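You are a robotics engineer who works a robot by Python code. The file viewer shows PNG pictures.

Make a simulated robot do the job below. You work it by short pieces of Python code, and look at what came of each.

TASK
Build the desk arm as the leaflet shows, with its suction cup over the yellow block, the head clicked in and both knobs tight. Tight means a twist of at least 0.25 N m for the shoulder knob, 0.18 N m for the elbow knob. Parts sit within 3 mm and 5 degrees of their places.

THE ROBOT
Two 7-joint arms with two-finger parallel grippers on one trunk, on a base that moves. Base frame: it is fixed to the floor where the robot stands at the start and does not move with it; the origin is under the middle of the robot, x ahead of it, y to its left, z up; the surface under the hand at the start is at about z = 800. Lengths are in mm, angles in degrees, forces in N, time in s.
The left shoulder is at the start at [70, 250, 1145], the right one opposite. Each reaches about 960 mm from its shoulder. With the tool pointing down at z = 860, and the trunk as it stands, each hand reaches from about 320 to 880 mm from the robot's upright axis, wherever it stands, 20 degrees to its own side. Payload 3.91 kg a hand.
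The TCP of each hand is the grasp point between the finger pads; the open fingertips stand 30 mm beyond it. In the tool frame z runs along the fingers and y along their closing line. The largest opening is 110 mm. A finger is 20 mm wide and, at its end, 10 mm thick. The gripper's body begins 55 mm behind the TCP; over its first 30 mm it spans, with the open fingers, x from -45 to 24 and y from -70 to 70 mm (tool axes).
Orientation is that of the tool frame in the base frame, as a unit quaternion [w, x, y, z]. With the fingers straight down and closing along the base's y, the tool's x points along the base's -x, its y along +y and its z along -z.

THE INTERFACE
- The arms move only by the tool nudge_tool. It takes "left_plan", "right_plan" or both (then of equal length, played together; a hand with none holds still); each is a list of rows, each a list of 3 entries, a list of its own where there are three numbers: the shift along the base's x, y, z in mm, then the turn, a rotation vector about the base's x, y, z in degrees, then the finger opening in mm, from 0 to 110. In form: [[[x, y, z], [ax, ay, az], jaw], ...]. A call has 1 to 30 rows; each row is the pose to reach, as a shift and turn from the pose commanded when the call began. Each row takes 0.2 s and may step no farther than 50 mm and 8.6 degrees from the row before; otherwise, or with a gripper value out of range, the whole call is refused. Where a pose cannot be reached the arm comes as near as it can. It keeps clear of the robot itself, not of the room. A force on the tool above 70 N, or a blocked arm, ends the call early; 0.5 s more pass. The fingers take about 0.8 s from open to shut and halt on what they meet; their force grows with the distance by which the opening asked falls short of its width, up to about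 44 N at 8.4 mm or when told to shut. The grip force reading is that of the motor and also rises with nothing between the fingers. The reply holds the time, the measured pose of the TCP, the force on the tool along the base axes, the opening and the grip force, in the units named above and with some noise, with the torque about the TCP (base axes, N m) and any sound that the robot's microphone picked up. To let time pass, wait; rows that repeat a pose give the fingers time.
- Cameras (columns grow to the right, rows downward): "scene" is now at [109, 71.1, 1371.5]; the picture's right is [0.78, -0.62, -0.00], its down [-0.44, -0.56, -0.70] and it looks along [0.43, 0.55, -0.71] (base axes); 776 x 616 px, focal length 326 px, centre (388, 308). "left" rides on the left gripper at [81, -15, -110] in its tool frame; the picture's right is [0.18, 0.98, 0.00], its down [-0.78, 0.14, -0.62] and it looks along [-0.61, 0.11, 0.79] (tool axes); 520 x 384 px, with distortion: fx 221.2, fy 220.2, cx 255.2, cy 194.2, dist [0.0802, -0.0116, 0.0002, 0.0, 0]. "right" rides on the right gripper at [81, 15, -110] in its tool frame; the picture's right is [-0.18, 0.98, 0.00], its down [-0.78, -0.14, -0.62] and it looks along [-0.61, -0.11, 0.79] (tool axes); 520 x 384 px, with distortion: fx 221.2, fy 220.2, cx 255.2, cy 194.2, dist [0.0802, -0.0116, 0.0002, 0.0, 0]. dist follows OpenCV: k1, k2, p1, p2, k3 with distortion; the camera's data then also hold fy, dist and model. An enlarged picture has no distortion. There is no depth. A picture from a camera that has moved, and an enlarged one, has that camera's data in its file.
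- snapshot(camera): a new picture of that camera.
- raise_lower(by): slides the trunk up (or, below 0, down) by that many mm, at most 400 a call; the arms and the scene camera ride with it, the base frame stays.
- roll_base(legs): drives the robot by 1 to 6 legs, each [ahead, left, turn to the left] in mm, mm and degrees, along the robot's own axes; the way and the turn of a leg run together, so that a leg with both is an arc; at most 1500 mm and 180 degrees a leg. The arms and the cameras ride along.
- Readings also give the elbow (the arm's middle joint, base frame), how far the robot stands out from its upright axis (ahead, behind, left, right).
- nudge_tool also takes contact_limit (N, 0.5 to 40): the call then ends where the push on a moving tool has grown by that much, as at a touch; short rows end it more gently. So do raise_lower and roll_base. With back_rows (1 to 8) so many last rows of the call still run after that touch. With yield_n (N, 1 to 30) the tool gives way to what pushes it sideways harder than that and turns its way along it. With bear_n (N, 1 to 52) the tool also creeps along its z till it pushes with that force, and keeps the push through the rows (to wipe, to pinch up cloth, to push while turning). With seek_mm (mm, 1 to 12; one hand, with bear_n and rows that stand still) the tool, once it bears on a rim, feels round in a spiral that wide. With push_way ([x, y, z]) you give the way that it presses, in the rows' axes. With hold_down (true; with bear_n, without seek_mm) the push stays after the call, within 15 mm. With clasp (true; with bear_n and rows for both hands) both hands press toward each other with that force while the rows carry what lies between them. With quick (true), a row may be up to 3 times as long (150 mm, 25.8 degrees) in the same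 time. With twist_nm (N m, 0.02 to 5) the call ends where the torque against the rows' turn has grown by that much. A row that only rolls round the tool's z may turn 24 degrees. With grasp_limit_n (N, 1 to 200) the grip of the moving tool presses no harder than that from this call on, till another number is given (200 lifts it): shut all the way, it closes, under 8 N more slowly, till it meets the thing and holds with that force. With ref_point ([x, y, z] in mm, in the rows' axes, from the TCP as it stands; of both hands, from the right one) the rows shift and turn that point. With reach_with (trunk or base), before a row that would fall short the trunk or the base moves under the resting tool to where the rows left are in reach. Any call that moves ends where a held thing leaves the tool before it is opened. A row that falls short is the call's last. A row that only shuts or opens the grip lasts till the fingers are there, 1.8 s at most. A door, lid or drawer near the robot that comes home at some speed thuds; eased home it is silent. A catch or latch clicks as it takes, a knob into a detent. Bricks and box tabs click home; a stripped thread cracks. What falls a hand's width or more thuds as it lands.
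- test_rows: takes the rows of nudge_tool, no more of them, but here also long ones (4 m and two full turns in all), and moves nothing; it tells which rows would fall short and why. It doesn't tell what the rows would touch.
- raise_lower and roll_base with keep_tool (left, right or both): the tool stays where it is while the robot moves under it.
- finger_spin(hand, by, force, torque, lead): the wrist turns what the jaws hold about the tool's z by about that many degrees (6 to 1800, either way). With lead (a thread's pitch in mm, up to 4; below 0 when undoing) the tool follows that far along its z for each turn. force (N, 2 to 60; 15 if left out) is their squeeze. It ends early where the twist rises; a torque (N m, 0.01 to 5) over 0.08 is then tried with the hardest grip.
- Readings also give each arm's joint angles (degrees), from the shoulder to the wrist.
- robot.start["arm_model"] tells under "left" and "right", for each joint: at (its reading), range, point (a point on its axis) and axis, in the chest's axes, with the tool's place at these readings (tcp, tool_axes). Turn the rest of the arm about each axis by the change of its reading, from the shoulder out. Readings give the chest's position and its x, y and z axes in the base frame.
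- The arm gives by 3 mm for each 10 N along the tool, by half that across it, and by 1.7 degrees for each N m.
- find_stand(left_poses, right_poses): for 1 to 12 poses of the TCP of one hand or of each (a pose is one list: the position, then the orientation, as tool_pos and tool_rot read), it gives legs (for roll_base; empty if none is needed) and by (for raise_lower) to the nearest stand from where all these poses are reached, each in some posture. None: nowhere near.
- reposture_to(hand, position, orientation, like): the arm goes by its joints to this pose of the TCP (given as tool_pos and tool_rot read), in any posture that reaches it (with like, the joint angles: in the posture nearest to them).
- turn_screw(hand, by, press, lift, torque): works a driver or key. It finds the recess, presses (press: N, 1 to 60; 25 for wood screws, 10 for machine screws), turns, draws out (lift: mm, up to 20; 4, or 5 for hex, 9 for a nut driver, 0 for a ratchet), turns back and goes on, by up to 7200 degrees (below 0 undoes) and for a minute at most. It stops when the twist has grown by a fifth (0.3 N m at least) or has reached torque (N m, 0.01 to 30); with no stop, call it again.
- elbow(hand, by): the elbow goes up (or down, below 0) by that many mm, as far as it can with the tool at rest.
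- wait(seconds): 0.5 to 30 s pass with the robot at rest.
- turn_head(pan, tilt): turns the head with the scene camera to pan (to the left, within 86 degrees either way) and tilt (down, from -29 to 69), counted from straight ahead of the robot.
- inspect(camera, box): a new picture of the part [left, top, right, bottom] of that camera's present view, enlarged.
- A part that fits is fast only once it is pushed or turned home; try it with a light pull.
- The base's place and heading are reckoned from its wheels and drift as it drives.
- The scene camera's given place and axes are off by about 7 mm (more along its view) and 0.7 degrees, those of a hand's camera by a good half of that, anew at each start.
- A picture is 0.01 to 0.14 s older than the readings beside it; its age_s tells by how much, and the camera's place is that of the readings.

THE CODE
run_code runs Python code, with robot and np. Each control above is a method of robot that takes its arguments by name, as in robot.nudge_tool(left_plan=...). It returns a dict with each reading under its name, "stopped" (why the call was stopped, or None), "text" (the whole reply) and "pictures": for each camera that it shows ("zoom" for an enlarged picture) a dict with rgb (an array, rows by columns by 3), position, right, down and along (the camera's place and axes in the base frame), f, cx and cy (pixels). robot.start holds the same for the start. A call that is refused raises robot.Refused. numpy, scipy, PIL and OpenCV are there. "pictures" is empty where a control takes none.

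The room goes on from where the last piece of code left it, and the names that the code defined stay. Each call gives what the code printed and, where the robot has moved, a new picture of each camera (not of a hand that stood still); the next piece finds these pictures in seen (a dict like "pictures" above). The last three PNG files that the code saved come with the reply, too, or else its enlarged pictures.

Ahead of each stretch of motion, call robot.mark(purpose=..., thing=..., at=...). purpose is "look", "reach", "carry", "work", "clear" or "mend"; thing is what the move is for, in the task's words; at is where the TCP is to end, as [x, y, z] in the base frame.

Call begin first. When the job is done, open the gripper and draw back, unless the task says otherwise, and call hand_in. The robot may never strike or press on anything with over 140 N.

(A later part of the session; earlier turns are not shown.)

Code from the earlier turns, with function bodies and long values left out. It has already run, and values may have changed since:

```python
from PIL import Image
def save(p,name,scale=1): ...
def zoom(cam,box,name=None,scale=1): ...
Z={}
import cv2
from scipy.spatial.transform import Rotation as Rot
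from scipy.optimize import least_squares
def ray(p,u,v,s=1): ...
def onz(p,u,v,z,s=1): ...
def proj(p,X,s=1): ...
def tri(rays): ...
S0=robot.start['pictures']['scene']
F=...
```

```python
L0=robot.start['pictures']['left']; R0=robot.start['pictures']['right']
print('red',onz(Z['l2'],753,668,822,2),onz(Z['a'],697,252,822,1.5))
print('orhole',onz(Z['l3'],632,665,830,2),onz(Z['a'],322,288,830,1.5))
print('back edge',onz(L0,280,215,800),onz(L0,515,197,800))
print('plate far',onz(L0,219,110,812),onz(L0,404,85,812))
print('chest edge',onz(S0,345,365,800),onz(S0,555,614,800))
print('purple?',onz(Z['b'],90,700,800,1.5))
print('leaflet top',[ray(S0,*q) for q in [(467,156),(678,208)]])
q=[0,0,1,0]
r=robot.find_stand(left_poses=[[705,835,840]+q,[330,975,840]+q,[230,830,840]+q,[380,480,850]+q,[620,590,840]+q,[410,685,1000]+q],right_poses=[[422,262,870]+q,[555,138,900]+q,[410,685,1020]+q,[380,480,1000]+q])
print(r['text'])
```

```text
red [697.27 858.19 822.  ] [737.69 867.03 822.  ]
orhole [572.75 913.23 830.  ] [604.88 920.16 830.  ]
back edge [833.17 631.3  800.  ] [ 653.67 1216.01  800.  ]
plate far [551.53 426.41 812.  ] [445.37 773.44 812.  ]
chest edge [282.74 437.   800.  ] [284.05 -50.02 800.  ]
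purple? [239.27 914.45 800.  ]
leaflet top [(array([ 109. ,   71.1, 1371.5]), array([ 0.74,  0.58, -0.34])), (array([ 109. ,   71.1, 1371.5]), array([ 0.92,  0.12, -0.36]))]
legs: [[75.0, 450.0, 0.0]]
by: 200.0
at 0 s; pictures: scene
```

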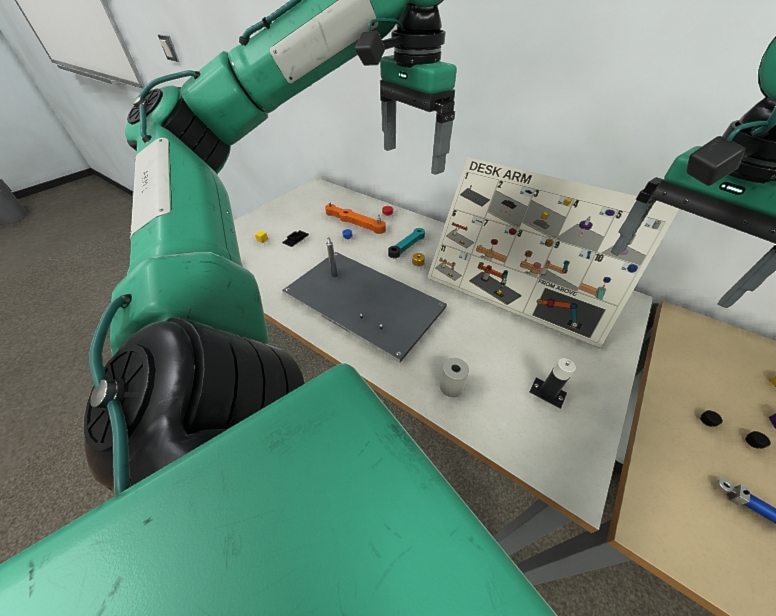

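```python
AM=robot.start['arm_model']
def fk(hand,qd):
    m=AM[hand]; R=np.eye(3); t=np.zeros(3); pts=[]
    for i in range(7):
        a=np.array(m['axis'][i]);a=a/np.linalg.norm(a); p=np.array(m['point'][i])
        pts.append(R@p+t)
        Ri=Rot.from_rotvec(a*np.radians(qd[i]-m['at'][i])).as_matrix()
        t=R@(p-Ri@p)+t; R=R@Ri
    return R@np.array(m['tcp'])+t, R@np.array(m['tool_axes']).T, np.array(pts)
RD=np.diag([-1.,1,-1])
def Rz(a): return Rot.from_euler('z',a,degrees=True).as_matrix()
def ori(yaw,tilt=0):
    # tilt>0: camera side goes up
    return Rz(yaw)@RD@Rot.from_euler('y',tilt,degrees=True).as_matrix()
print(ori(0,35))
def ik(hand,P,R,chest,head=0,q0=None):
    m=AM[hand]; rg=np.array(m['range']); C=Rz(head)
    Pl=C.T@(np.array(P)-chest); Rl=C.T@R; mid=rg.mean(1); hw=(rg[:,1]-rg[:,0])/2
    if q0 is None: q0=np.clip(m['at'],rg[:,0]+3,rg[:,1]-3)
    def f(q):
        p,r,_=fk(hand,q)
        return np.r_[p-Pl,Rot.from_matrix(r@Rl.T).as_rotvec()*300,((q-mid)/hw)**3*2]
    s=least_squares(f,q0,bounds=(rg[:,0],rg[:,1]),max_nfev=80)
    return s.x,np.linalg.norm(s.fun[:6]),C@fk(hand,s.x)[2][3]+chest
tests=[('left','red',[705,858,838],0,0),('left','cube',[325,980,840],15,0),('left','purple',[230,905,835],90,35),('left','purple',[230,905,835],0,35),('left','pins',[380,480,850],-75,0),('left','pins',[380,480,850],15,0),('left','post',[410,685,990],0,0),('left','postT',[410,685,850],90,35),('left','postT',[410,685,980],90,35),('left','postT',[410,685,980],45,35),('left','elb',[500,570,1010],0,0),
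('right','sleeve',[422,262,870],15,0),('right','head',[555,138,900],15,0),('right','post',[410,685,1040],45,0),('right','blk',[380,480,1080],30,0),('right','blk',[380,480,990],30,0)]
for st,hd in [((-35,440,1144),0),((-20,480,1144),8),((-20,480,1200),0)]:
    print(st,hd)
    for h,n,P,y,t in tests:
        q,e,el=ik(h,P,ori(y,t),np.array(st),hd); print('  ',h,n,y,t,np.round(q),round(e,1),np.round(el))
```

```text
[[-0.82  0.   -0.57]
 [ 0.    1.    0.  ]
 [ 0.57  0.   -0.82]]
(-35, 440, 1144) 0
   left red 0 0 [ 78.  40. -85.  54.  84. -82.  14.] 0.0 [ 345.  928. 1080.]
   left cube 15 0 [ 17. 102. -46. 118.  88. -59.  37.] 0.0 [  22. 1081. 1219.]
   left purple 90 35 [ 52. 109. -90. 121. 125. -52.  77.] 0.0 [ -60. 1071. 1215.]
   left purple 0 35 [ 26.  90. -53. 122.  94. -97.  33.] 0.0 [  50. 1087. 1134.]
   left pins -75 0 [  85.   26. -103.  120.   79.  -79.   21.] 0.0 [ 398.  843. 1113.]
   left pins 15 0 [  85.   26. -102.  120.   79.  -80.  111.] 0.0 [ 398.  844. 1108.]
   left post 0 0 [102.  59. -98. 127.  97. -88.  68.] 0.0 [ 250. 1019. 1191.]
   left postT 90 35 [ 47.  70. -63. 120.  97. -60. 130.] 0.0 [ 151. 1056. 1046.]
   left postT 90 35 [ 73.  73. -73. 125. 110. -67. 136.] 0.0 [ 159. 1066. 1114.]
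   left postT 45 35 [ 85.  62. -86. 112. 123. -88.  95.] 0.0 [ 234. 1032. 1131.]
   left elb 0 0 [ 104.   37. -100.  108.  101.  -85.   70.] 0.0 [ 354.  910. 1226.]
   right sleeve 15 0 [  88.   46. -102.  122.  -98.   80. -118.] 0.0 [ 321.  -88. 1129.]
   right head 15 0 [  90.   52.  -98.   99.  -91.   82. -148.] 0.0 [ 291. -117. 1142.]
   right post 45 0 [ 107.  -16.  -94.   76.  -72.   85. -135.] 0.0 [ 394.  316. 1253.]
   right blk 30 0 [ 116.   14.  -96.  110.  -66.   82. -116.] 0.0 [ 386.  112. 1313.]
   right blk 30 0 [ 106.   13. -100.  113.  -78.   78. -112.] 0.0 [ 410.  118. 1251.]
(-20, 480, 1144) 8
   left red 0 0 [ 79.  26. -87.  50.  84. -83.  16.] 0.0 [ 347.  941. 1078.]
   left cube 15 0 [ 46.  85. -64. 121.  78. -77.  43.] 0.0 [  -1. 1134. 1117.]
   left purple 90 35 [ 35.  99. -69. 126. 118. -51.  89.] 0.0 [ -64. 1126. 1187.]
   left purple 0 35 [ 73.  76. -98. 123.  96. -99.  41.] 0.0 [  69. 1129. 1110.]
   left pins -75 0 [  86.   11. -103.  113.   81.  -79.   20.] 0.0 [ 395.  843. 1114.]
   left pins 15 0 [  85.   11. -102.  113.   81.  -80.  110.] 0.0 [ 394.  844. 1110.]
   left post 0 0 [ 104.   42. -100.  123.   98.  -84.   71.] 0.0 [ 274. 1028. 1216.]
   left postT 90 35 [ 55.  55. -70. 119.  91. -64. 137.] 0.0 [ 169. 1076. 1009.]
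   left postT 90 35 [ 82.  58. -82. 123. 108. -64. 142.] 0.0 [ 190. 1091. 1116.]
   left postT 45 35 [ 86.  47. -87. 110. 123. -85.  98.] 0.0 [ 255. 1051. 1130.]
   left elb 0 0 [104.  21. -99. 101. 102. -84.  70.] 0.0 [ 358.  911. 1236.]
   right sleeve 15 0 [  81.   65.  -95.  132. -102.   83. -120.] 0.0 [ 310.  -87. 1112.]
   right head 15 0 [  85.   71.  -92.  107.  -94.   84. -150.] 0.0 [ 280. -108. 1129.]
   right post 45 0 [ 109.   -1.  -97.   93.  -71.   83. -126.] 0.0 [ 452.  319. 1271.]
   right blk 30 0 [ 117.   28.  -96.  123.  -66.   83. -110.] 0.0 [ 424.  114. 1306.]
   right blk 30 0 [ 107.   27. -101.  126.  -79.   79. -106.] 0.0 [ 449.  122. 1247.]
(-20, 480, 1200) 0
   left red 0 0 [ 72.  38. -83.  58.  81. -79.  19.] 0.0 [ 357.  960. 1104.]
   left cube 15 0 [ 11.  96. -47. 121.  76. -57.  47.] 0.0 [  53. 1127. 1235.]
   left purple 90 35 [ 36. 104. -86. 124. 123. -38.  77.] 0.0 [   2. 1121. 1263.]
   left purple 0 35 [ 42.  84. -78. 123.  89. -91.  39.] 0.0 [  91. 1123. 1159.]
   left pins -75 0 [  77.   19. -104.  115.   72.  -79.   24.] 0.0 [ 420.  841. 1114.]
   left pins 15 0 [  76.   20. -102.  115.   71.  -81.  114.] 0.0 [ 417.  843. 1104.]
   left post 0 0 [ 94.  53. -99. 129.  89. -84.  76.] 0.0 [ 300. 1037. 1218.]
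   left postT 90 35 [ 31.  61. -53. 120.  84. -61. 134.] 0.0 [ 164. 1070. 1031.]
   left postT 90 35 [ 64.  69. -72. 128. 100. -61. 142.] 0.0 [ 193. 1094. 1137.]
   left postT 45 35 [ 76.  59. -84. 115. 116. -82.  98.] 0.0 [ 265. 1059. 1152.]
   left elb 0 0 [  98.   32. -100.  109.   95.  -82.   76.] 0.0 [ 393.  922. 1248.]
   right sleeve 15 0 [  78.   52. -100.  123. -107.   78. -122.] 0.0 [ 299.  -78. 1143.]
   right head 15 0 [  83.   57.  -97.   99.  -96.   78. -152.] 0.0 [ 279.  -97. 1167.]
   right post 45 0 [ 102.  -10.  -97.   87.  -78.   82. -129.] 0.0 [ 428.  318. 1277.]
   right blk 30 0 [ 110.   19.  -99.  119.  -74.   79. -113.] 0.0 [ 407.  116. 1332.]
   right blk 30 0 [ 100.   18. -103.  120.  -86.   77. -109.] 0.0 [ 427.  122. 1264.]
at 0 s; pictures: none, as the robot has not moved
```

```python
LF=zoom('scene',[515,245,645,348])
robot.mark(purpose='reach',thing='black block holder (step 2)',at=[404,930,1180])
r=robot.roll_base(legs=[[-68,441,0]]); print(r['text'])
robot.mark(purpose='look',thing='base plate and parts',at=[404,930,1180])
r=robot.turn_head(pan=18,tilt=52); print(r['text'])
```

```text
time: 3.2
left_tool_pos: [403.8, 933.6, 1179.8]
left_tool_rot: [-0.001, -0.002, 1.0, -0.001]
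left_contact_force: [-1.1, 1.2, 0.1]
left_moment: [-0.01, 0.05, -0.02]
left_width: 110.0
left_grasp_force: 0.0
left_joint angles: [124.0, 75.7, -94.8, 101.9, 104.8, -115.4, 29.3]
left_elbow: [98.0, 1076.4, 1209.2]
right_tool_pos: [497.9, 561.1, 1135.7]
right_tool_rot: [-0.001, -0.001, 1.0, -0.002]
right_contact_force: [1.2, 0.2, -0.1]
right_moment: [-0.06, 0.0, -0.01]
right_width: 109.7
right_grasp_force: 0.1
right_joint angles: [98.6, -1.0, -73.0, 74.2, -86.1, 108.5, -102.9]
right_elbow: [396.2, 218.8, 1210.2]
trunk travel left (down, up): [-580.0, 360.0]
robot x, y, heading: [-66.7, 441.9, 0.2]
stands out: [613.0, 290.0, 706.0, 309.0]
chest position: [-63.4, 445.4, 1144.2]
chest axes: [[1.0, 0.0029, -0.0036], [-0.0029, 1.0, -0.0028], [0.0036, 0.0028, 1.0]]
head pan, tilt: [51.6, 45.2]
time: 4.6
left_tool_pos: [404.5, 933.4, 1180.1]
left_tool_rot: [-0.001, -0.002, 1.0, -0.001]
left_contact_force: [-1.0, -1.0, 0.9]
left_moment: [0.0, 0.02, -0.01]
left_width: 110.0
left_grasp_force: 0.0
left_joint angles: [124.0, 75.6, -94.8, 101.9, 104.8, -115.4, 29.3]
left_elbow: [101.0, 1073.6, 1208.6]
right_tool_pos: [499.5, 559.5, 1137.1]
right_tool_rot: [-0.001, 0.0, 1.0, -0.001]
right_contact_force: [0.5, 0.0, 0.0]
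right_moment: [-0.01, 0.03, -0.03]
right_width: 109.7
right_grasp_force: 0.0
right_joint angles: [98.6, -0.9, -73.0, 74.2, -86.1, 108.5, -102.9]
right_elbow: [399.0, 218.5, 1209.5]
trunk travel left (down, up): [-580.0, 360.0]
robot x, y, heading: [-66.7, 441.7, 0.2]
stands out: [613.0, 290.0, 705.0, 310.0]
chest position: [-62.9, 445.1, 1144.1]
chest axes: [[1.0, 0.0027, -0.0037], [-0.0027, 1.0, -0.0022], [0.0037, 0.0022, 1.0]]
head pan, tilt: [18.0, 52.0]
at 5 s; pictures: scene, right, left, 019_zoom.png
```

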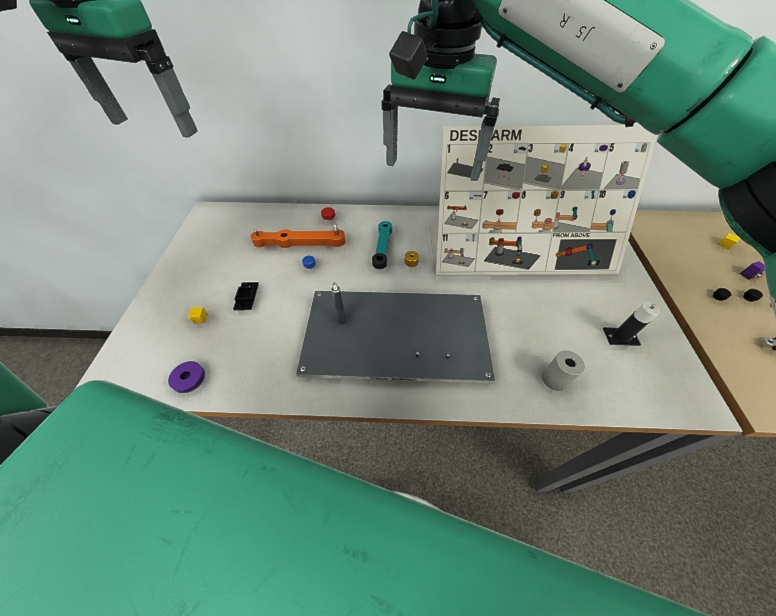

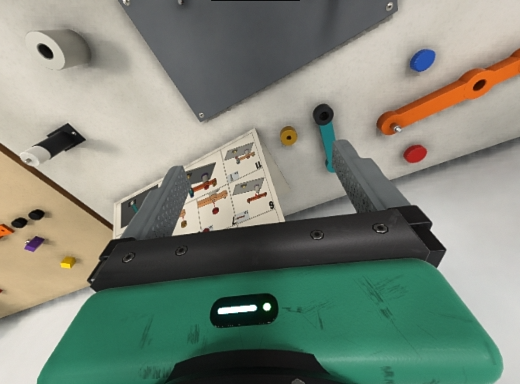

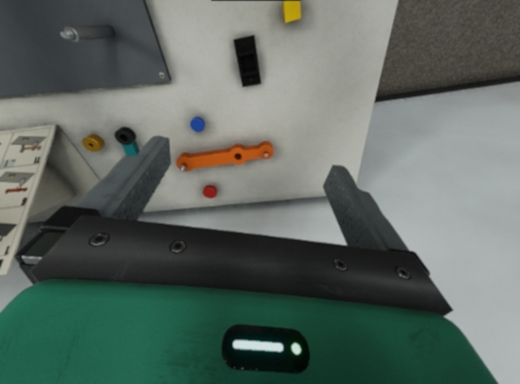

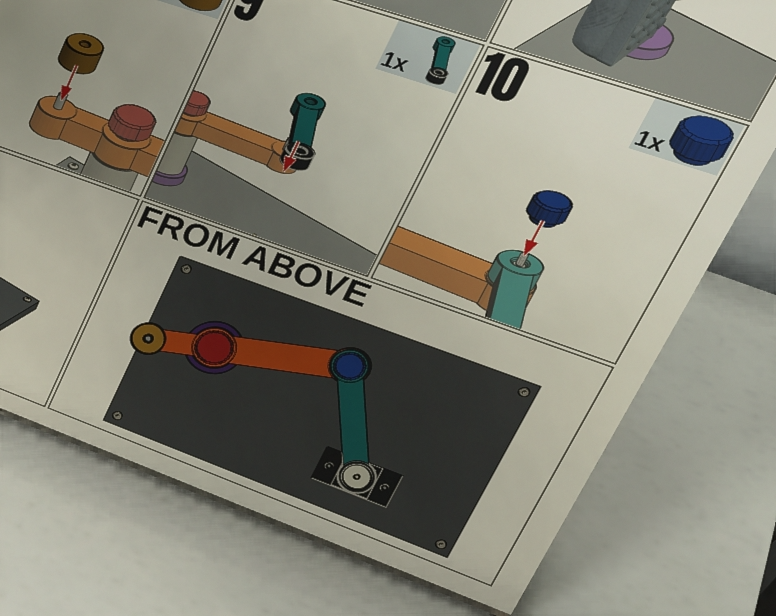

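```python
for i in range(4):
    r=robot.snapshot(camera='left'); p=r['pictures']['left']; print(p['position'],np.round(p['along'],4).tolist(),np.round(p['right'],4).tolist(), list(r.keys()) if i==0 else '')
for i in range(2):
    r=robot.snapshot(camera='scene'); p=r['pictures']['scene']; print(p['position'],np.round(p['along'],4).tolist())
SZ={'scene':(776,616),'left':(520,384),'right':(520,384)}
def zat(cam,u,v,k=6):
    W,H=SZ[cam]; w=int(np.ceil(W/k)); h=int(round(w*H/W))
    l=int(np.clip(round(u-w/2),0,W-w)); t=int(np.clip(round(v-h/2),0,H-h))
    p=dict(zoom(cam,[l,t,l+w,t+h])); p['cam']=cam; return p
def snap(cam):
    p=dict(robot.snapshot(camera=cam)['pictures'][cam]); p['cam']=cam; return p
CAL={c:np.zeros(6) for c in SZ}   # shift (mm) and rotvec (deg) in camera axes
def axes(p):
    A=np.stack([p['right'],p['down'],p['along']],1); U,_,Vt=np.linalg.svd(A); return U@Vt
def cor(p,c=None):
    if c is None: c=CAL[p['cam']]
    A=axes(p); B=A@Rot.from_rotvec(np.radians(c[3:6])).as_matrix()
    q=dict(p); q['position']=np.array(p['position'])+A@c[:3]; q['right'],q['down'],q['along']=B.T; return q
def rect(p,C,half,n=240):
    # top view: up=+x, left=+y
    g=(np.arange(n)-(n-1)/2)*2*half/n
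    Y,X=np.meshgrid(C[1]-g,C[0]-g)
    uv=proj(p,np.stack([X.ravel(),Y.ravel(),np.full(n*n,C[2])],1)).reshape(n,n,2).astype(np.float32)-PIX0
    return cv2.remap(np.asarray(p['rgb']).astype(np.uint8),uv[...,0],uv[...,1],cv2.INTER_CUBIC)
PIX0=0.5
def montage(ims,name,cols=5,labels=None):
    h=max(i.shape[0] for i in ims); w=max(i.shape[1] for i in ims); rows=(len(ims)+cols-1)//cols
    M=np.zeros((rows*h,min(cols,len(ims))*w,3),np.uint8)
    for k,i in enumerate(ims):
        i=np.ascontiguousarray(i).copy()
        if labels: cv2.putText(i,labels[k],(3,14),cv2.FONT_HERSHEY_SIMPLEX,0.45,(255,0,255),1,cv2.LINE_AA)
        M[k//cols*h:k//cols*h+i.shape[0],k%cols*w:k%cols*w+i.shape[1]]=i
    Image.fromarray(M).save(name)
V1={c:snap(c) for c in SZ}
H0=dict(post=940,sFL=814,sFR=814,sNL=814,sNR=814,pinL=826,pinR=826,brass=826,ring=826,teal=820,stud=862,orhole=830,orpin=848,blue=822,red=822,sleeve=870,stL=806,stR=806,purple=814,head=905)
PX={'scene':dict(post=(336,284),sFL=(319,294),sFR=(476,298),sNL=(303,369),sNR=(488,375),pinL=(417,353),pinR=(449,355),brass=(412,256),ring=(380,259),teal=(385,225),stud=(336,225),orhole=(285,233),orpin=(254,228),blue=(308,260),red=(327,211),sleeve=(570,362),stL=(610,337),stR=(635,338),purple=(185,375),head=(653,306)),
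'left':dict(post=(65,35),sFL=(161,75),brass=(90,144),ring=(123,136),stud=(182,169),orhole=(237,156),orpin=(269,154),blue=(197,125),red=(210,192)),
'right':dict(sFL=(388,9),sFR=(201,115),brass=(288,137),ring=(324,115),teal=(331,166),stud=(400,130),orhole=(480,84),blue=(425,61),red=(416,154),sleeve=(44,50),stL=(74,135),head=(27,159))}
ZV={};ims=[];lab=[]
for c in PX:
    for n,(u,v) in PX[c].items():
        p=zat(c,u,v); C=onz(V1[c],u+.5,v+.5,H0[n]); ZV[c,n]=(p,C)
        ims.append(rect(p,C,25,170)); lab.append(c[0]+' '+n)
montage(ims,'m.png',8,lab)
```

```text
[ 324.   917.4 1290.5] [0.6038, 0.1096, -0.7895] [-0.1815, 0.9834, -0.0025] ['stopped', 'text', 'taken', 'pictures']
[ 324.   917.4 1290.5] [0.6038, 0.1096, -0.7895] [-0.1815, 0.9834, -0.0025] 
[ 324.   917.4 1290.5] [0.6038, 0.1096, -0.7895] [-0.1815, 0.9834, -0.0025] 
[ 324.   917.4 1290.5] [0.6038, 0.1096, -0.7895] [-0.1815, 0.9834, -0.0025] 
[  63.8  470.3 1361.6] [0.5817, 0.1894, -0.7911]
[  63.8  470.3 1361.6] [0.5817, 0.1894, -0.7911]
at 5 s; pictures: m.png
```

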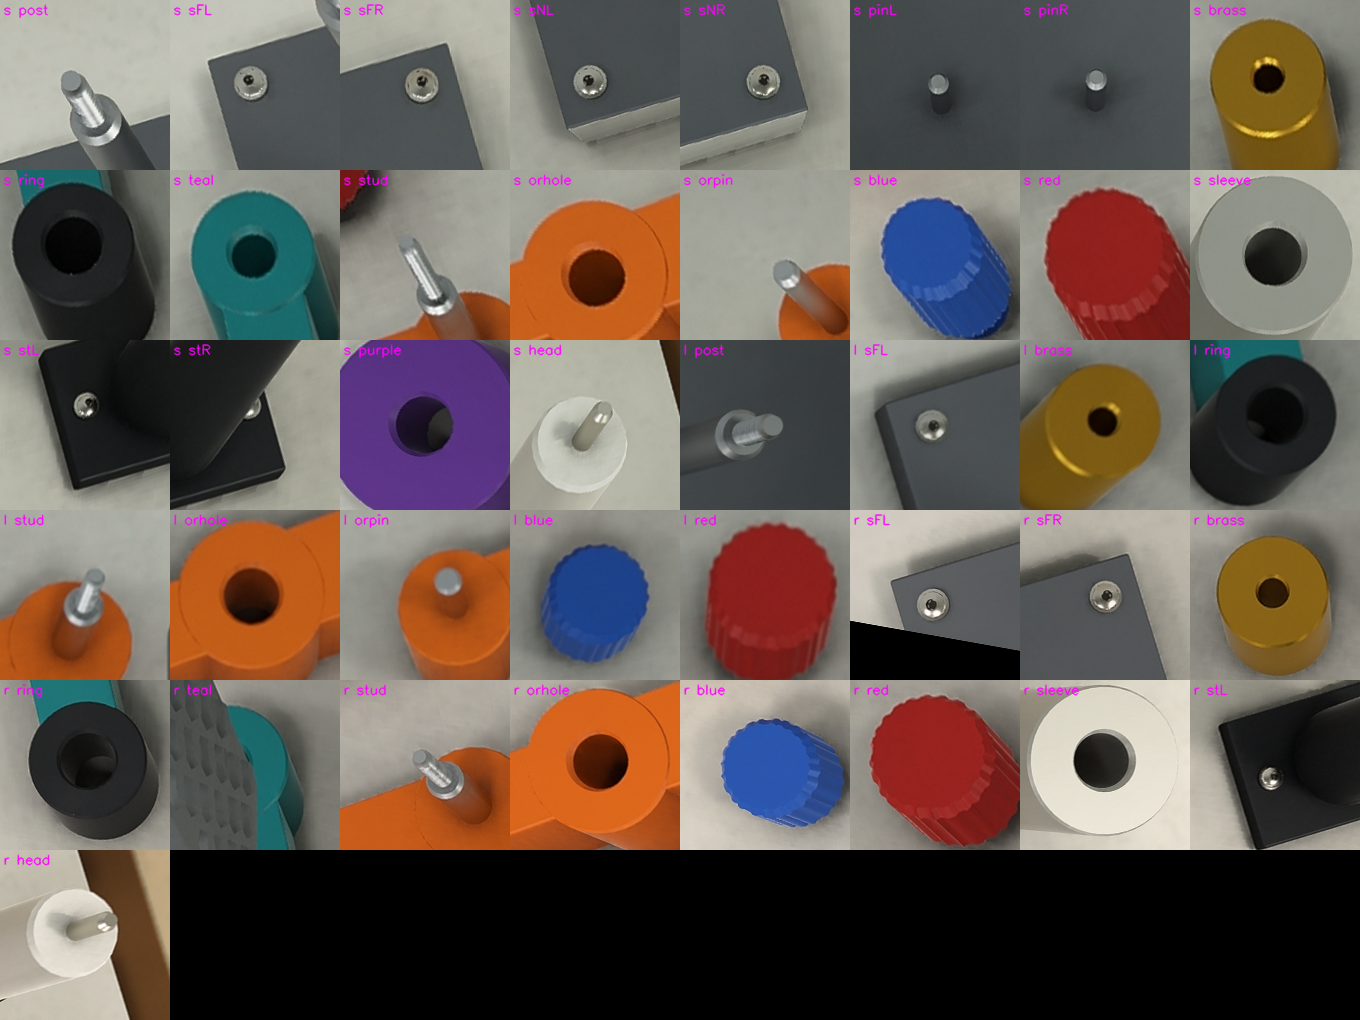

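```python
from scipy.ndimage import map_coordinates, gaussian_filter, gaussian_filter1d
def samp(p,X,sig=0.7):
    key='_f%.1f'%sig
    if key not in p: p[key]=np.stack([gaussian_filter(np.sqrt(np.asarray(p['rgb'])[...,k].astype(np.float32)+4),sig) for k in range(3)])
    uv=proj(p,X.reshape(-1,3))-PIX0
    return np.stack([map_coordinates(p[key][k],[uv[:,1],uv[:,0]],order=1,mode='nearest') for k in range(3)],-1).reshape(X.shape[:-1]+(3,))
def circ(p,C,r,win=0.8,arcs=None,fixr=False,it=3):
    C=np.array(C,float); a=np.radians(np.arange(0,360,3.0))
    if arcs is not None: a=np.radians(np.concatenate([np.arange(x,y,2.0) for x,y in arcs]))
    D=np.stack([np.cos(a),np.sin(a),0*a],1)
    for k in range(it):
        w=win*(1,0.7,0.5,0.5,0.5)[k]; s=np.linspace(-w,w,41)
        I=samp(p,C+D[:,None,:]*(r+s)[None,:,None])
        g=np.linalg.norm(gaussian_filter1d(I,2,axis=1,order=1,mode='nearest'),axis=2)
        j=g.argmax(1); ok=(j>3)&(j<37); wt=np.minimum(g.max(1)/np.median(g.max(1)),1)*ok
        P=C+D*(r+s[j])[:,None]
        f=lambda x:wt*(np.hypot(P[:,0]-x[0],P[:,1]-x[1])-(r if fixr else x[2]))
        o=least_squares(f,[C[0],C[1],r],loss='cauchy',f_scale=0.12)
        C[:2]=o.x[:2]; r=r if fixr else o.x[2]
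    return C,r,float(np.mean((np.abs(o.fun)<0.15)&ok))
def drawc(p,C,r,half=None,n=170,gam=1):
    half=half or max(r*1.4,6); im=rect(p,C,half,n)
    if gam!=1: im=(255*(im/255.)**gam).astype(np.uint8)
    im=np.ascontiguousarray(im)
    for a in np.radians(np.arange(0,360,12)):
        x=(n-1)/2+r*np.cos(a)*n/2/half; y=(n-1)/2+r*np.sin(a)*n/2/half
        if 0<=round(x)<n and 0<=round(y)<n: im[int(round(y)),int(round(x))]=(0,255,0)
    return im
G={('scene','post'):(71,80,9.5),('scene','sFL'):(251,83,17),('scene','sFR'):(422,85,17),('scene','sNL'):(590,82,17),('scene','sNR'):(763,82,17),('scene','pinL'):(938,82,7.5),('scene','pinR'):(1096,78,7.5),('scene','brass'):(1267,76,56),('scene','ring'):(73,243,61),('scene','teal'):(252,251,61),('scene','stud'):(406,243,7),('scene','orhole'):(594,273,73),('scene','orpin'):(784,270,11),('scene','blue'):(923,241,43),('scene','red'):(1101,244,56),('scene','sleeve'):(1275,253,32),('scene','stL'):(86,406,13),('scene','purple'):(420,423,32),('scene','head'):(583,440,44),
('left','post'):(771,425,10),('left','sFL'):(932,426,17),('left','brass'):(1104,420,56),('left','ring'):(1277,414,59),('left','stud'):(95,577,8),('left','orhole'):(252,593,73),('left','orpin'):(447,580,11),('left','blue'):(604,589,44),('left','red'):(778,579,56),
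('right','sFL'):(933,605,16),('right','sFR'):(1105,597,16),('right','brass'):(1273,591,55),('right','ring'):(87,760,59),('right','stud'):(421,757,7),('right','orhole'):(598,759,71),('right','blue'):(765,762,43),('right','red'):(925,750,55),('right','sleeve'):(1104,760,31),('right','stL'):(1271,778,12),('right','head'):(75,932,43)}
OBS=[]
def addobs(view,name,p,C,r=None,raw=None,w=1):
    # p: picture whose pose was used to get C; raw: the uncorrected picture
    raw=raw or p; A=axes(p); d=A.T@(np.array(C)-p['position'])
    OBS[:]=[o for o in OBS if not(o['view']==view and o['name']==name)]
    OBS.append(dict(view=view,name=name,cam=raw['cam'],pos=np.array(raw['position'],float),A=axes(raw),d=d/np.linalg.norm(d),ang=None if r is None else r/np.linalg.norm(d),w=w))
ims=[];lab=[]
for (c,n),(u,v,rr) in G.items():
    p,C=ZV[c,n]; k=50/170
    C0=C+np.array([-(v%170-84.5)*k,-(u%170-84.5)*k,0])
    C1,r1,q=circ(p,C0,rr*k,0.7); addobs(c+'1',n,p,C1,r1,w=0.5 if n in('blue','red') else 1)
    ims.append(drawc(p,C1,r1)); lab.append('%s %s %.2f %.1f'%(c[0],n,r1,q))
montage(ims,'m.png',8,lab)
```

```text
at 5 s; pictures: m.png
```

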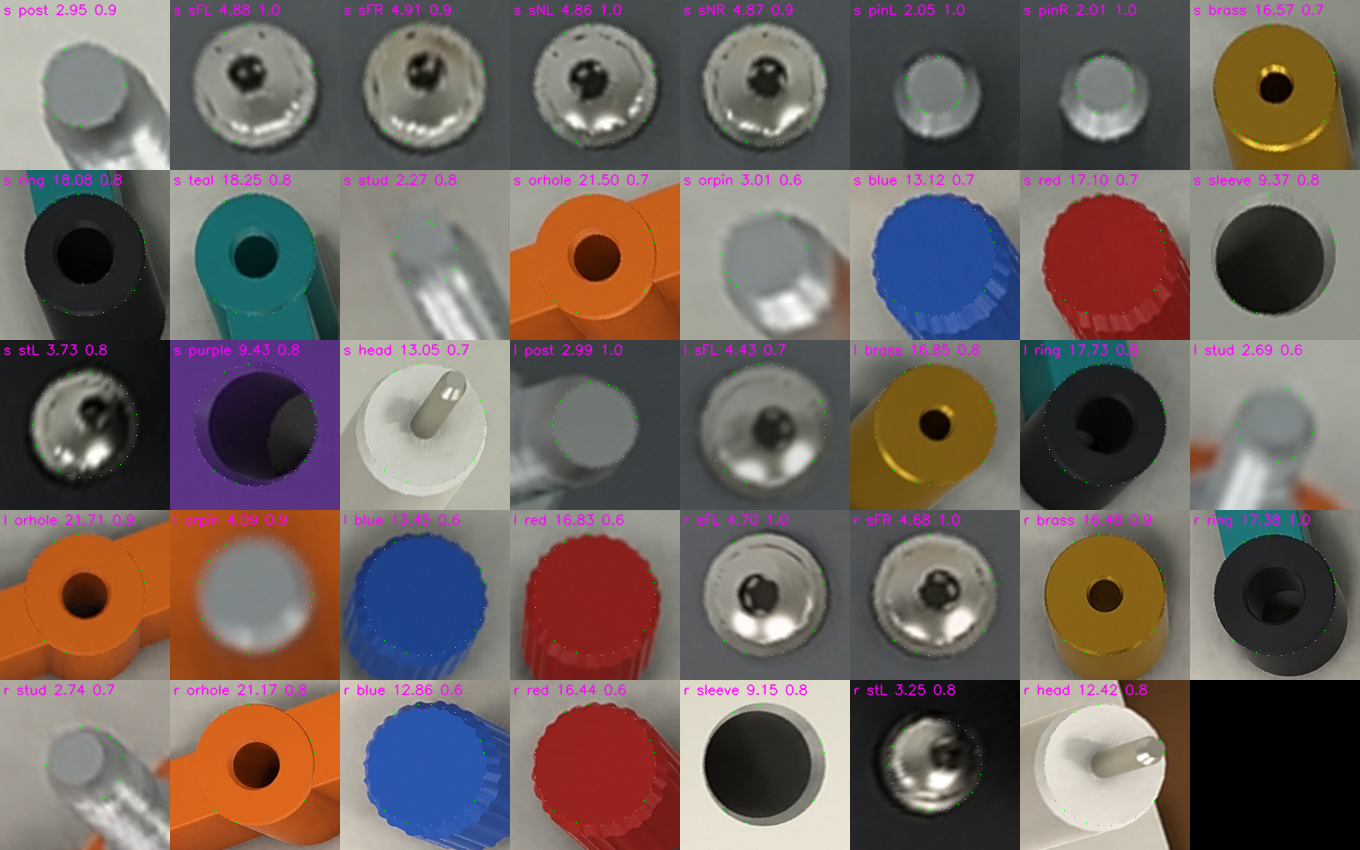

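```python
for k in 'abcd': Z[k]=dict(Z[k]); Z[k]['cam']='scene'
for k in ('l1','l2','l3'): Z[k]=dict(Z[k]); Z[k]['cam']='left'
Z['e']=dict(Z['e']); Z['e']['cam']='right'
G0=[('a','post',168,520,1.5,2.95),('a','sFL',231,666,1.5,4.85),('a','brass',973,684,1.5,16.6),('a','ring',755,619,1.5,18),('a','teal',979,457,1.5,18.2),('a','orhole',322,287,1.5,21.6),('a','blue',334,461,1.5,13.2),
('c','sFR',1039,307,1.5,4.85),('c','sNR',659,750,1.5,4.85),('c','pinL',325,397,1.5,2),('c','pinR',502,493,1.5,2),('d','sleeve',248,329,1.5,9.3),('d','stL',797,448,1.5,3.7),
('l1','post',709,438,2,3),('l3','sFL',469,284,2,4.7),('l2','brass',162,352,2,16.6),('l2','ring',396,300,2,17.7),('l3','orhole',632,666,2,21.6),('l2','blue',938,212,2,13.2),
('e','stL',459,242,1.5,3.6)]
ims=[];lab=[]
for k,n,u,v,s,rr in G0:
    p=Z[k]; C1,r1,q=circ(p,onz(p,u,v,H0[n],s),rr,0.9); addobs(p['cam']+'0',n,p,C1,r1,w=0.5 if n=='blue' else 1)
    ims.append(drawc(p,C1,r1,n=130)); lab.append('%s %.2f %.1f'%(n,r1,q))
montage(ims,'m.png',10,lab)
for o in OBS:
    if o['name'] in('stud','orpin'): o['w']=0.3
CONS=[]
def BA(verbose=True):
    global PT,VW,DR,COV
    names=sorted({o['name'] for o in OBS}); views=sorted({o['view'] for o in OBS}); cams=list(SZ)
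    P0=[]
    for n in names:
        if n in globals().get('PT',{}): P0.append(PT[n]); continue
        o=[o for o in OBS if o['name']==n][0]; d=o['A']@o['d']; P0.append(o['pos']+d*(H0[n]-o['pos'][2])/d[2])
    x0=np.r_[np.concatenate([CAL[c] for c in cams]),np.zeros(3),np.zeros(6*len(views)),np.ravel(P0)]
    ci=np.array([cams.index(o['cam']) for o in OBS]); vi=np.array([views.index(o['view']) for o in OBS]); ni=np.array([names.index(o['name']) for o in OBS])
    pos=np.array([o['pos'] for o in OBS]); A=np.array([o['A'] for o in OBS]); d=np.array([o['d'] for o in OBS]); w=np.array([o['w'] for o in OBS]); old=np.array([o['view'] in('scene0','left0','right0') for o in OBS])
    def un(x): return x[:18].reshape(3,6),x[18:21],x[21:21+6*len(views)].reshape(-1,6),x[21+6*len(views):].reshape(-1,3)
    def err(x):
        c,dr,vw,P=un(x); e=c[ci]+vw[vi]
        o=pos+np.einsum('nij,nj->ni',A,e[:,:3]); D=np.einsum('nij,nj->ni',A,Rot.from_rotvec(np.radians(e[:,3:])).apply(d))
        Rd=Rz(dr[2]); o=np.where(old[:,None],o@Rd.T+[dr[0],dr[1],0],o); D=np.where(old[:,None],D@Rd.T,D)
        return np.cross(P[ni]-o,D)
    def f(x):
        c,dr,vw,P=un(x); Pd=dict(zip(names,P))
        sg=np.array([[5,5,9,.7,.7,.7],[3,3,5,.4,.4,.4],[3,3,5,.4,.4,.4]])
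        zs=np.array([Pd[k][2] for k in('sFL','sFR','sNL','sNR')])
        ex=[(zs-zs.mean())/0.1,[(Pd['pinL'][2]-Pd['pinR'][2])/0.1],(Pd['sFL']-Pd['sFR']-Pd['sNL']+Pd['sNR'])[:2]/0.3,[np.dot(Pd['sFL']-Pd['sFR'],Pd['sFL']-Pd['sNL'])/350/0.2]]+[np.atleast_1d(g(Pd)) for g in CONS]
        return np.r_[(err(x)*w[:,None]/0.15).ravel(),(c/sg).ravel(),dr/[5,5,.5],(vw/VSIG).ravel(),(P[:,2]-[H0[n] for n in names])/40,np.concatenate(ex)]
    s=least_squares(f,x0,loss='soft_l1',f_scale=2.5,x_scale='jac')
    c,DR,vw,P=un(s.x); PT=dict(zip(names,P)); VW=dict(zip(views,vw))
    for k,cc in zip(cams,c): CAL[k]=cc.copy()
    sd=un(np.sqrt(np.diag(np.linalg.inv(s.jac.T@s.jac)))); e=np.linalg.norm(err(s.x),axis=1)
    for i,k in enumerate(cams): print(k,CAL[k],'+-',sd[0][i])
    print('drift',DR,'rms',np.sqrt((e**2).mean()).round(3),'worst',[(OBS[i]['view'],OBS[i]['name'],round(float(e[i]),2)) for i in np.argsort(-e)[:3]])
    if verbose:
        for i,n in enumerate(names):
            if verbose is True or n in verbose: print(n,P[i],'+-',sd[3][i],'r',np.array([o['ang']*np.linalg.norm(P[i]-o['pos']-o['A']@CAL[o['cam']][:3]) for o in OBS if o['name']==n and o['ang']]))
VSIG=np.array([.4,.4,.4,.05,.05,.05])
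BA(); print(VW)
```

```text
scene [-1.59 -2.09  6.98 -0.59 -0.83 -0.53] +- [1.32 1.88 2.42 0.08 0.14 0.16]
left [ 0.69  0.32  5.23 -0.31  0.07  0.25] +- [2.16 2.07 3.   0.11 0.13 0.16]
right [-2.69 -0.28 -7.56 -0.22  0.02  0.  ] +- [1.68 2.01 2.84 0.13 0.14 0.16]
drift [1.92 2.28 0.17] rms 0.211 worst [('left0', 'blue', 0.79), ('right1', 'blue', 0.78), ('scene1', 'stud', 0.34)]
blue [525.85 829.34 822.  ] +- [2.89 2.34 3.96] r [12.9  13.35 13.02 12.93 14.52]
brass [615.26 605.47 821.4 ] +- [3.05 2.16 3.97] r [16.39 16.87 16.91 16.47 16.79]
head [549.03 148.97 895.46] +- [2.89 2.98 3.69] r [13.02 13.01]
orhole [581.44 924.66 823.85] +- [3.26 2.73 3.96] r [21.38 21.87 21.79 21.49 21.93]
orpin [559.   986.64 840.03] +- [3.36 2.96 4.04] r [3.01 4.15]
pinL [368.65 520.65 823.69] +- [2.02 1.59 3.93] r [2.03 2.04]
pinR [384.89 467.05 823.69] +- [2.08 1.69 3.93] r [1.99 2.03]
post [396.27 687.56 928.15] +- [2.18 1.74 3.54] r [2.98 3.05 3.02 3.04]
purple [193.9  908.68 814.  ] +- [ 9.39 32.11 40.  ] r [9.34]
red [705.47 864.97 822.28] +- [3.74 2.8  4.03] r [16.75 16.73 16.68]
ring [584.72 675.1  819.31] +- [2.96 2.13 3.97] r [17.98 17.84 17.91 17.51 17.83]
sFL [445.69 764.17 812.44] +- [2.48 2.01 3.97] r [4.82 4.41 4.77 4.62 4.34]
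sFR [543.28 440.74 812.41] +- [2.7  2.1  3.97] r [4.83 4.77 4.81]
sNL [275.21 712.71 812.42] +- [1.84 1.66 3.97] r [4.82]
sNR [372.88 389.25 812.43] +- [2.05 1.82 3.97] r [4.81 4.84]
sleeve [410.85 271.   865.78] +- [2.27 2.26 3.76] r [9.28 9.41 9.43]
stL [542.12 171.06 804.56] +- [2.87 2.87 4.01] r [3.67 3.31 3.75 3.68]
stud [625.69 802.72 854.1 ] +- [3.31 2.48 3.91] r [2.26 2.72 2.84]
teal [701.99 701.95 818.81] +- [3.53 2.48 4.01] r [17.91 17.99]
{'left0': array([-0.19, -0.04, -0.12, -0.01, -0.02,  0.02]), 'left1': array([ 0.2 ,  0.05,  0.15,  0.01,  0.02, -0.01]), 'right0': array([ 0.23,  0.04, -0.01, -0.  ,  0.02,  0.01]), 'right1': array([-0.28, -0.04, -0.04,  0.  , -0.02, -0.01]), 'scene0': array([ 0.01, -0.01,  0.01, -0.  , -0.01, -0.01]), 'scene1': array([-0.02, -0.01,  0.  ,  0.  ,  0.01,  0.  ])}
at 5 s; pictures: m.png
```

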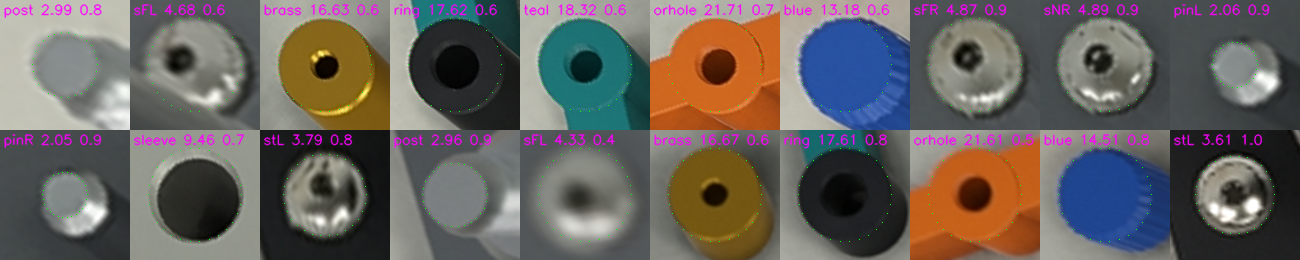

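```python
OBS[:]=[o for o in OBS if not(o['view']=='left0' and o['name'] in('blue','sFL'))]
def Q2R(q): return Rot.from_quat([q[1],q[2],q[3],q[0]]).as_matrix()
def R2Q(R): x,y,z,w=Rot.from_matrix(R).as_quat(); return [w,x,y,z]
HE={}
for h in('left','right'):
    p=robot.start['pictures'][h]; R=Q2R(robot.start[h+'_tool_rot']); P=np.array(robot.start[h+'_tool_pos'])
    HE[h]=(R.T@(p['position']-P),R.T@axes(p)); print(h,HE[h][0],np.round(HE[h][1].T,4).tolist())
FT={('left',-1):zat('left',152,160),('left',1):zat('left',343,188),('right',-1):zat('right',173,188),('right',1):zat('right',350,162)}
montage([np.asarray(p['rgb']) for p in FT.values()],'m.png',2)
```

```text
left [  81.6  -15.1 -110.6] [[0.18, 0.9837, 0.0007], [-0.7759, 0.1424, -0.6146], [-0.6047, 0.1101, 0.7888]]
right [  79.73   14.8  -112.94] [[-0.1804, 0.9836, 0.0026], [-0.7753, -0.1406, -0.6157], [-0.6053, -0.1131, 0.7879]]
at 5 s; pictures: m.png
```

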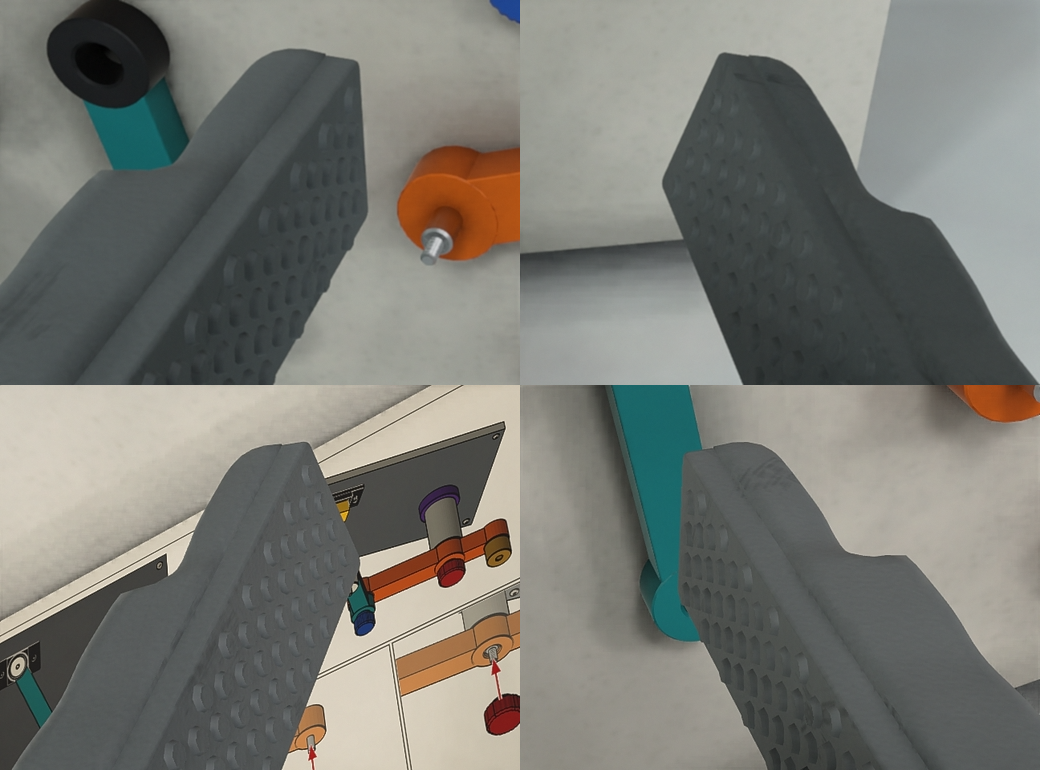

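```python
last=dict(left=([404.5,933.4,1180.1],[-0.001,-0.002,1.0,-0.001]),right=([499.5,559.5,1137.1],[-0.001,0.0,1.0,-0.001]))
for h in last:
    R=Q2R(last[h][1]); print(h,V1[h]['position'],R.T@(V1[h]['position']-last[h][0]),np.round((R.T@axes(V1[h])).T,4).tolist())
FC={('left',-1):[(358.5,61),(368,212)],('left',1):[(202,51),(141.5,183)],('right',-1):[(309,56),(360,175)],('right',1):[(163.5,67),(159,205)]}
for h in('left','right'):
    s=-1 if h=='left' else 1
    Pn=np.array([81,15*s,-110.]); An=HE[h][1]
    rays=[];X=[]
    for sg in(-1,1):
        p=FT[h,sg]
        for (u,v),x in zip(FC[h,sg],(10,-10)):
            d=np.array([(u+.5-p['cx'])/p['f'],(v+.5-p['cy'])/p['f'],1]); d/=np.linalg.norm(d)
            D=An@Rot.from_rotvec(np.radians(CAL[h][3:])).apply(d); o=Pn+An@CAL[h][:3]
            print(h,sg,x,o+D*(30-o[2])/D[2]); rays.append((np.array([x,55.*sg,30]),D))
    O,e=tri(rays); print(h,'cam from fingers',O,An.T@(O-Pn),np.round(e,2))
```

```text
left [ 324.   917.4 1290.5] [  80.78  -15.9  -110.21] [[0.1776, 0.9841, 0.0008], [-0.7755, 0.1405, -0.6155], [-0.6059, 0.1087, 0.7881]]
right [ 420.5  574.  1247.6] [  79.22   14.28 -110.37] [[-0.1746, 0.9846, 0.0005], [-0.7758, -0.1372, -0.6159], [-0.6064, -0.108, 0.7878]]
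left -1 10 [  8.03 -56.98  30.  ]
left -1 -10 [-10.94 -56.94  30.  ]
left 1 10 [ 8.11 54.74 30.  ]
left 1 -10 [-11.46  54.69  30.  ]
left cam from fingers [  78.2   -12.38 -104.2 ] [ 2.07 -1.02  6.55] [0.47 0.66 0.39 0.24]
right -1 10 [ 10.64 -56.62  30.  ]
right -1 -10 [ -8.2  -56.86  30.  ]
right 1 10 [10.29 53.79 30.  ]
right 1 -10 [-8.51 53.79 30.  ]
right cam from fingers [  84.95   14.7  -115.29] [-1.02  0.24 -6.53] [0.41 0.74 0.7  0.43]
at 5 s; pictures: none, as the robot has not moved
```

```python
import inspect as _i
HN={}
for h,s in(('left',-1),('right',1)):
    rt=np.array([-15*s,81,0.]);rt/=np.linalg.norm(rt); hz=np.array([-81,-15*s,0.]);hz/=np.linalg.norm(hz)
    al=hz*np.sqrt(1-0.7884**2)+np.array([0,0,0.7884]); HN[h]=(np.array([81,15*s,-110.]),np.stack([rt,np.cross(al,rt),al],1))
FD={}
for h in HN:
    ds=[];Xs=[]
    for sg in(-1,1):
        p=FT[h,sg]
        for (u,v),x in zip(FC[h,sg],(9.6,-9.6)):
            d=np.array([(u+.5-p['cx'])/p['f'],(v+.5-p['cy'])/p['f'],1]); ds.append(d/np.linalg.norm(d)); Xs.append([x,(55.3 if h=='left' else 55.15)*sg,30])
    FD[h]=(np.array(ds),np.array(Xs))
def fingres(h,c):
    ds,Xs=FD[h]; Pn,An=HN[h]; D=Rot.from_rotvec(np.radians(c[3:])).apply(ds)@An.T
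    return np.cross(Xs-Pn-An@c[:3],D).ravel()/0.6
def BA(verbose=True):
    global PT,VW,DR
    names=sorted({o['name'] for o in OBS}); views=sorted({o['view'] for o in OBS}); cams=list(SZ)
    P0=[]
    for n in names:
        if n in PT: P0.append(PT[n]); continue
        o=[o for o in OBS if o['name']==n][0]; d=o['A']@o['d']; P0.append(o['pos']+d*(H0[n]-o['pos'][2])/d[2])
    x0=np.r_[np.concatenate([CAL[c] for c in cams]),DR,np.concatenate([VW.get(v,np.zeros(6)) for v in views]),np.ravel(P0)]
    ci=np.array([cams.index(o['cam']) for o in OBS]); vi=np.array([views.index(o['view']) for o in OBS]); ni=np.array([names.index(o['name']) for o in OBS])
    pos=np.array([o['pos'] for o in OBS]); A=np.array([o['A'] for o in OBS]); d=np.array([o['d'] for o in OBS]); w=np.array([o['w'] for o in OBS]); old=np.array([o['view'] in('scene0','left0','right0') for o in OBS])
    def un(x): return x[:18].reshape(3,6),x[18:21],x[21:21+6*len(views)].reshape(-1,6),x[21+6*len(views):].reshape(-1,3)
    def err(x):
        c,dr,vw,P=un(x); e=c[ci]+vw[vi]
        o=pos+np.einsum('nij,nj->ni',A,e[:,:3]); D=np.einsum('nij,nj->ni',A,Rot.from_rotvec(np.radians(e[:,3:])).apply(d))
        Rd=Rz(dr[2]); o=np.where(old[:,None],o@Rd.T+[dr[0],dr[1],0],o); D=np.where(old[:,None],D@Rd.T,D)
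        return np.cross(P[ni]-o,D)
    def f(x):
        c,dr,vw,P=un(x); Pd=dict(zip(names,P))
        sg=np.array([[5,5,9,.7,.7,.7],[3,3,5,.4,.4,.4],[3,3,5,.4,.4,.4]])
        zs=np.array([Pd[k][2] for k in('sFL','sFR','sNL','sNR')])
        ex=[fingres('left',c[1]),fingres('right',c[2]),(zs-zs.mean())/0.1,[(Pd['pinL'][2]-Pd['pinR'][2])/0.1],(Pd['sFL']-Pd['sFR']-Pd['sNL']+Pd['sNR'])[:2]/0.3,[np.dot(Pd['sFL']-Pd['sFR'],Pd['sFL']-Pd['sNL'])/350/0.2]]+[np.atleast_1d(g(Pd)) for g in CONS]
        return np.r_[(err(x)*w[:,None]/0.15).ravel(),(c/sg).ravel(),dr/[5,5,.5],(vw/VSIG).ravel(),(P[:,2]-[H0[n] for n in names])/100,np.concatenate(ex)]
    s=least_squares(f,x0,loss='soft_l1',f_scale=2.5,x_scale='jac',max_nfev=25)
    c,DR,vw,P=un(s.x); PT=dict(zip(names,P)); VW=dict(zip(views,vw))
    for k,cc in zip(cams,c): CAL[k]=cc.copy()
    sd=un(np.sqrt(np.diag(np.linalg.inv(s.jac.T@s.jac)))); e=np.linalg.norm(err(s.x),axis=1)
    for i,k in enumerate(cams): print(k,CAL[k],'+-',sd[0][i])
    print('drift',DR,'rms',np.sqrt((e**2).mean()).round(3),'worst',[(OBS[i]['view'],OBS[i]['name'],round(float(e[i]),2)) for i in np.argsort(-e)[:3]])
    if verbose:
        for i,n in enumerate(names):
            if verbose is True or n in verbose: print(n,P[i],'+-',sd[3][i],'r',np.array([o['ang']*np.linalg.norm(P[i]-o['pos']-o['A']@CAL[o['cam']][:3]) for o in OBS if o['name']==n and o['ang']]))
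BA(['post','pinL','pinR','sFL'])
def zX(cam,X,k=6):
    v=cor(snap(cam)); u=proj(v,X)[0]; raw=zat(cam,u[0],u[1],k); p=cor(raw); p['raw']=raw; return p
def gam(im,g=0.45): return (255*(im/255.)**g).astype(np.uint8)
def stretch(im,lo,hi): return np.clip((im.astype(float)-lo)*255/(hi-lo),0,255).astype(np.uint8)
Cn=onz(cor(V1['scene']),246,296,806); Cc=onz(cor(V1['scene']),197,311,825); print(Cn,Cc)
N={c:zX(c,Cn,5) for c in('scene','left')}; K={c:zX(c,Cc) for c in('scene','left')}
montage([stretch(rect(N[c],Cn,55,550),0,60) for c in N]+[rect(K[c],Cc,27.5,550) for c in K],'m.png',2)
```

```text
scene [-0.9  -1.71  7.68 -0.56 -0.94 -0.7 ] +- [0.95 0.94 0.95 0.08 0.08 0.08]
left [ 1.57 -1.01  5.58 -0.37  0.17  0.09] +- [0.38 0.43 0.7  0.11 0.08 0.08]
right [-1.64  0.29 -6.75 -0.2   0.14 -0.16] +- [0.4  0.48 0.71 0.13 0.1  0.09]
drift [3.25 2.24 0.17] rms 0.178 worst [('right1', 'blue', 0.64), ('left1', 'blue', 0.39), ('scene1', 'stud', 0.36)]
pinL [369.48 521.2  822.88] +- [0.75 0.62 1.17] r [2.03 2.04]
pinR [385.92 467.64 822.88] +- [0.79 0.67 1.17] r [1.99 2.03]
post [396.53 688.34 927.29] +- [0.61 0.48 0.97] r [2.99 3.05 3.02 3.04]
sFL [445.66 765.08 811.65] +- [0.75 0.51 1.15] r [4.83 4.41 4.78 4.62]
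[392.35 916.75 806.  ] [314.76 973.2  825.  ]
at 5 s; pictures: m.png
```

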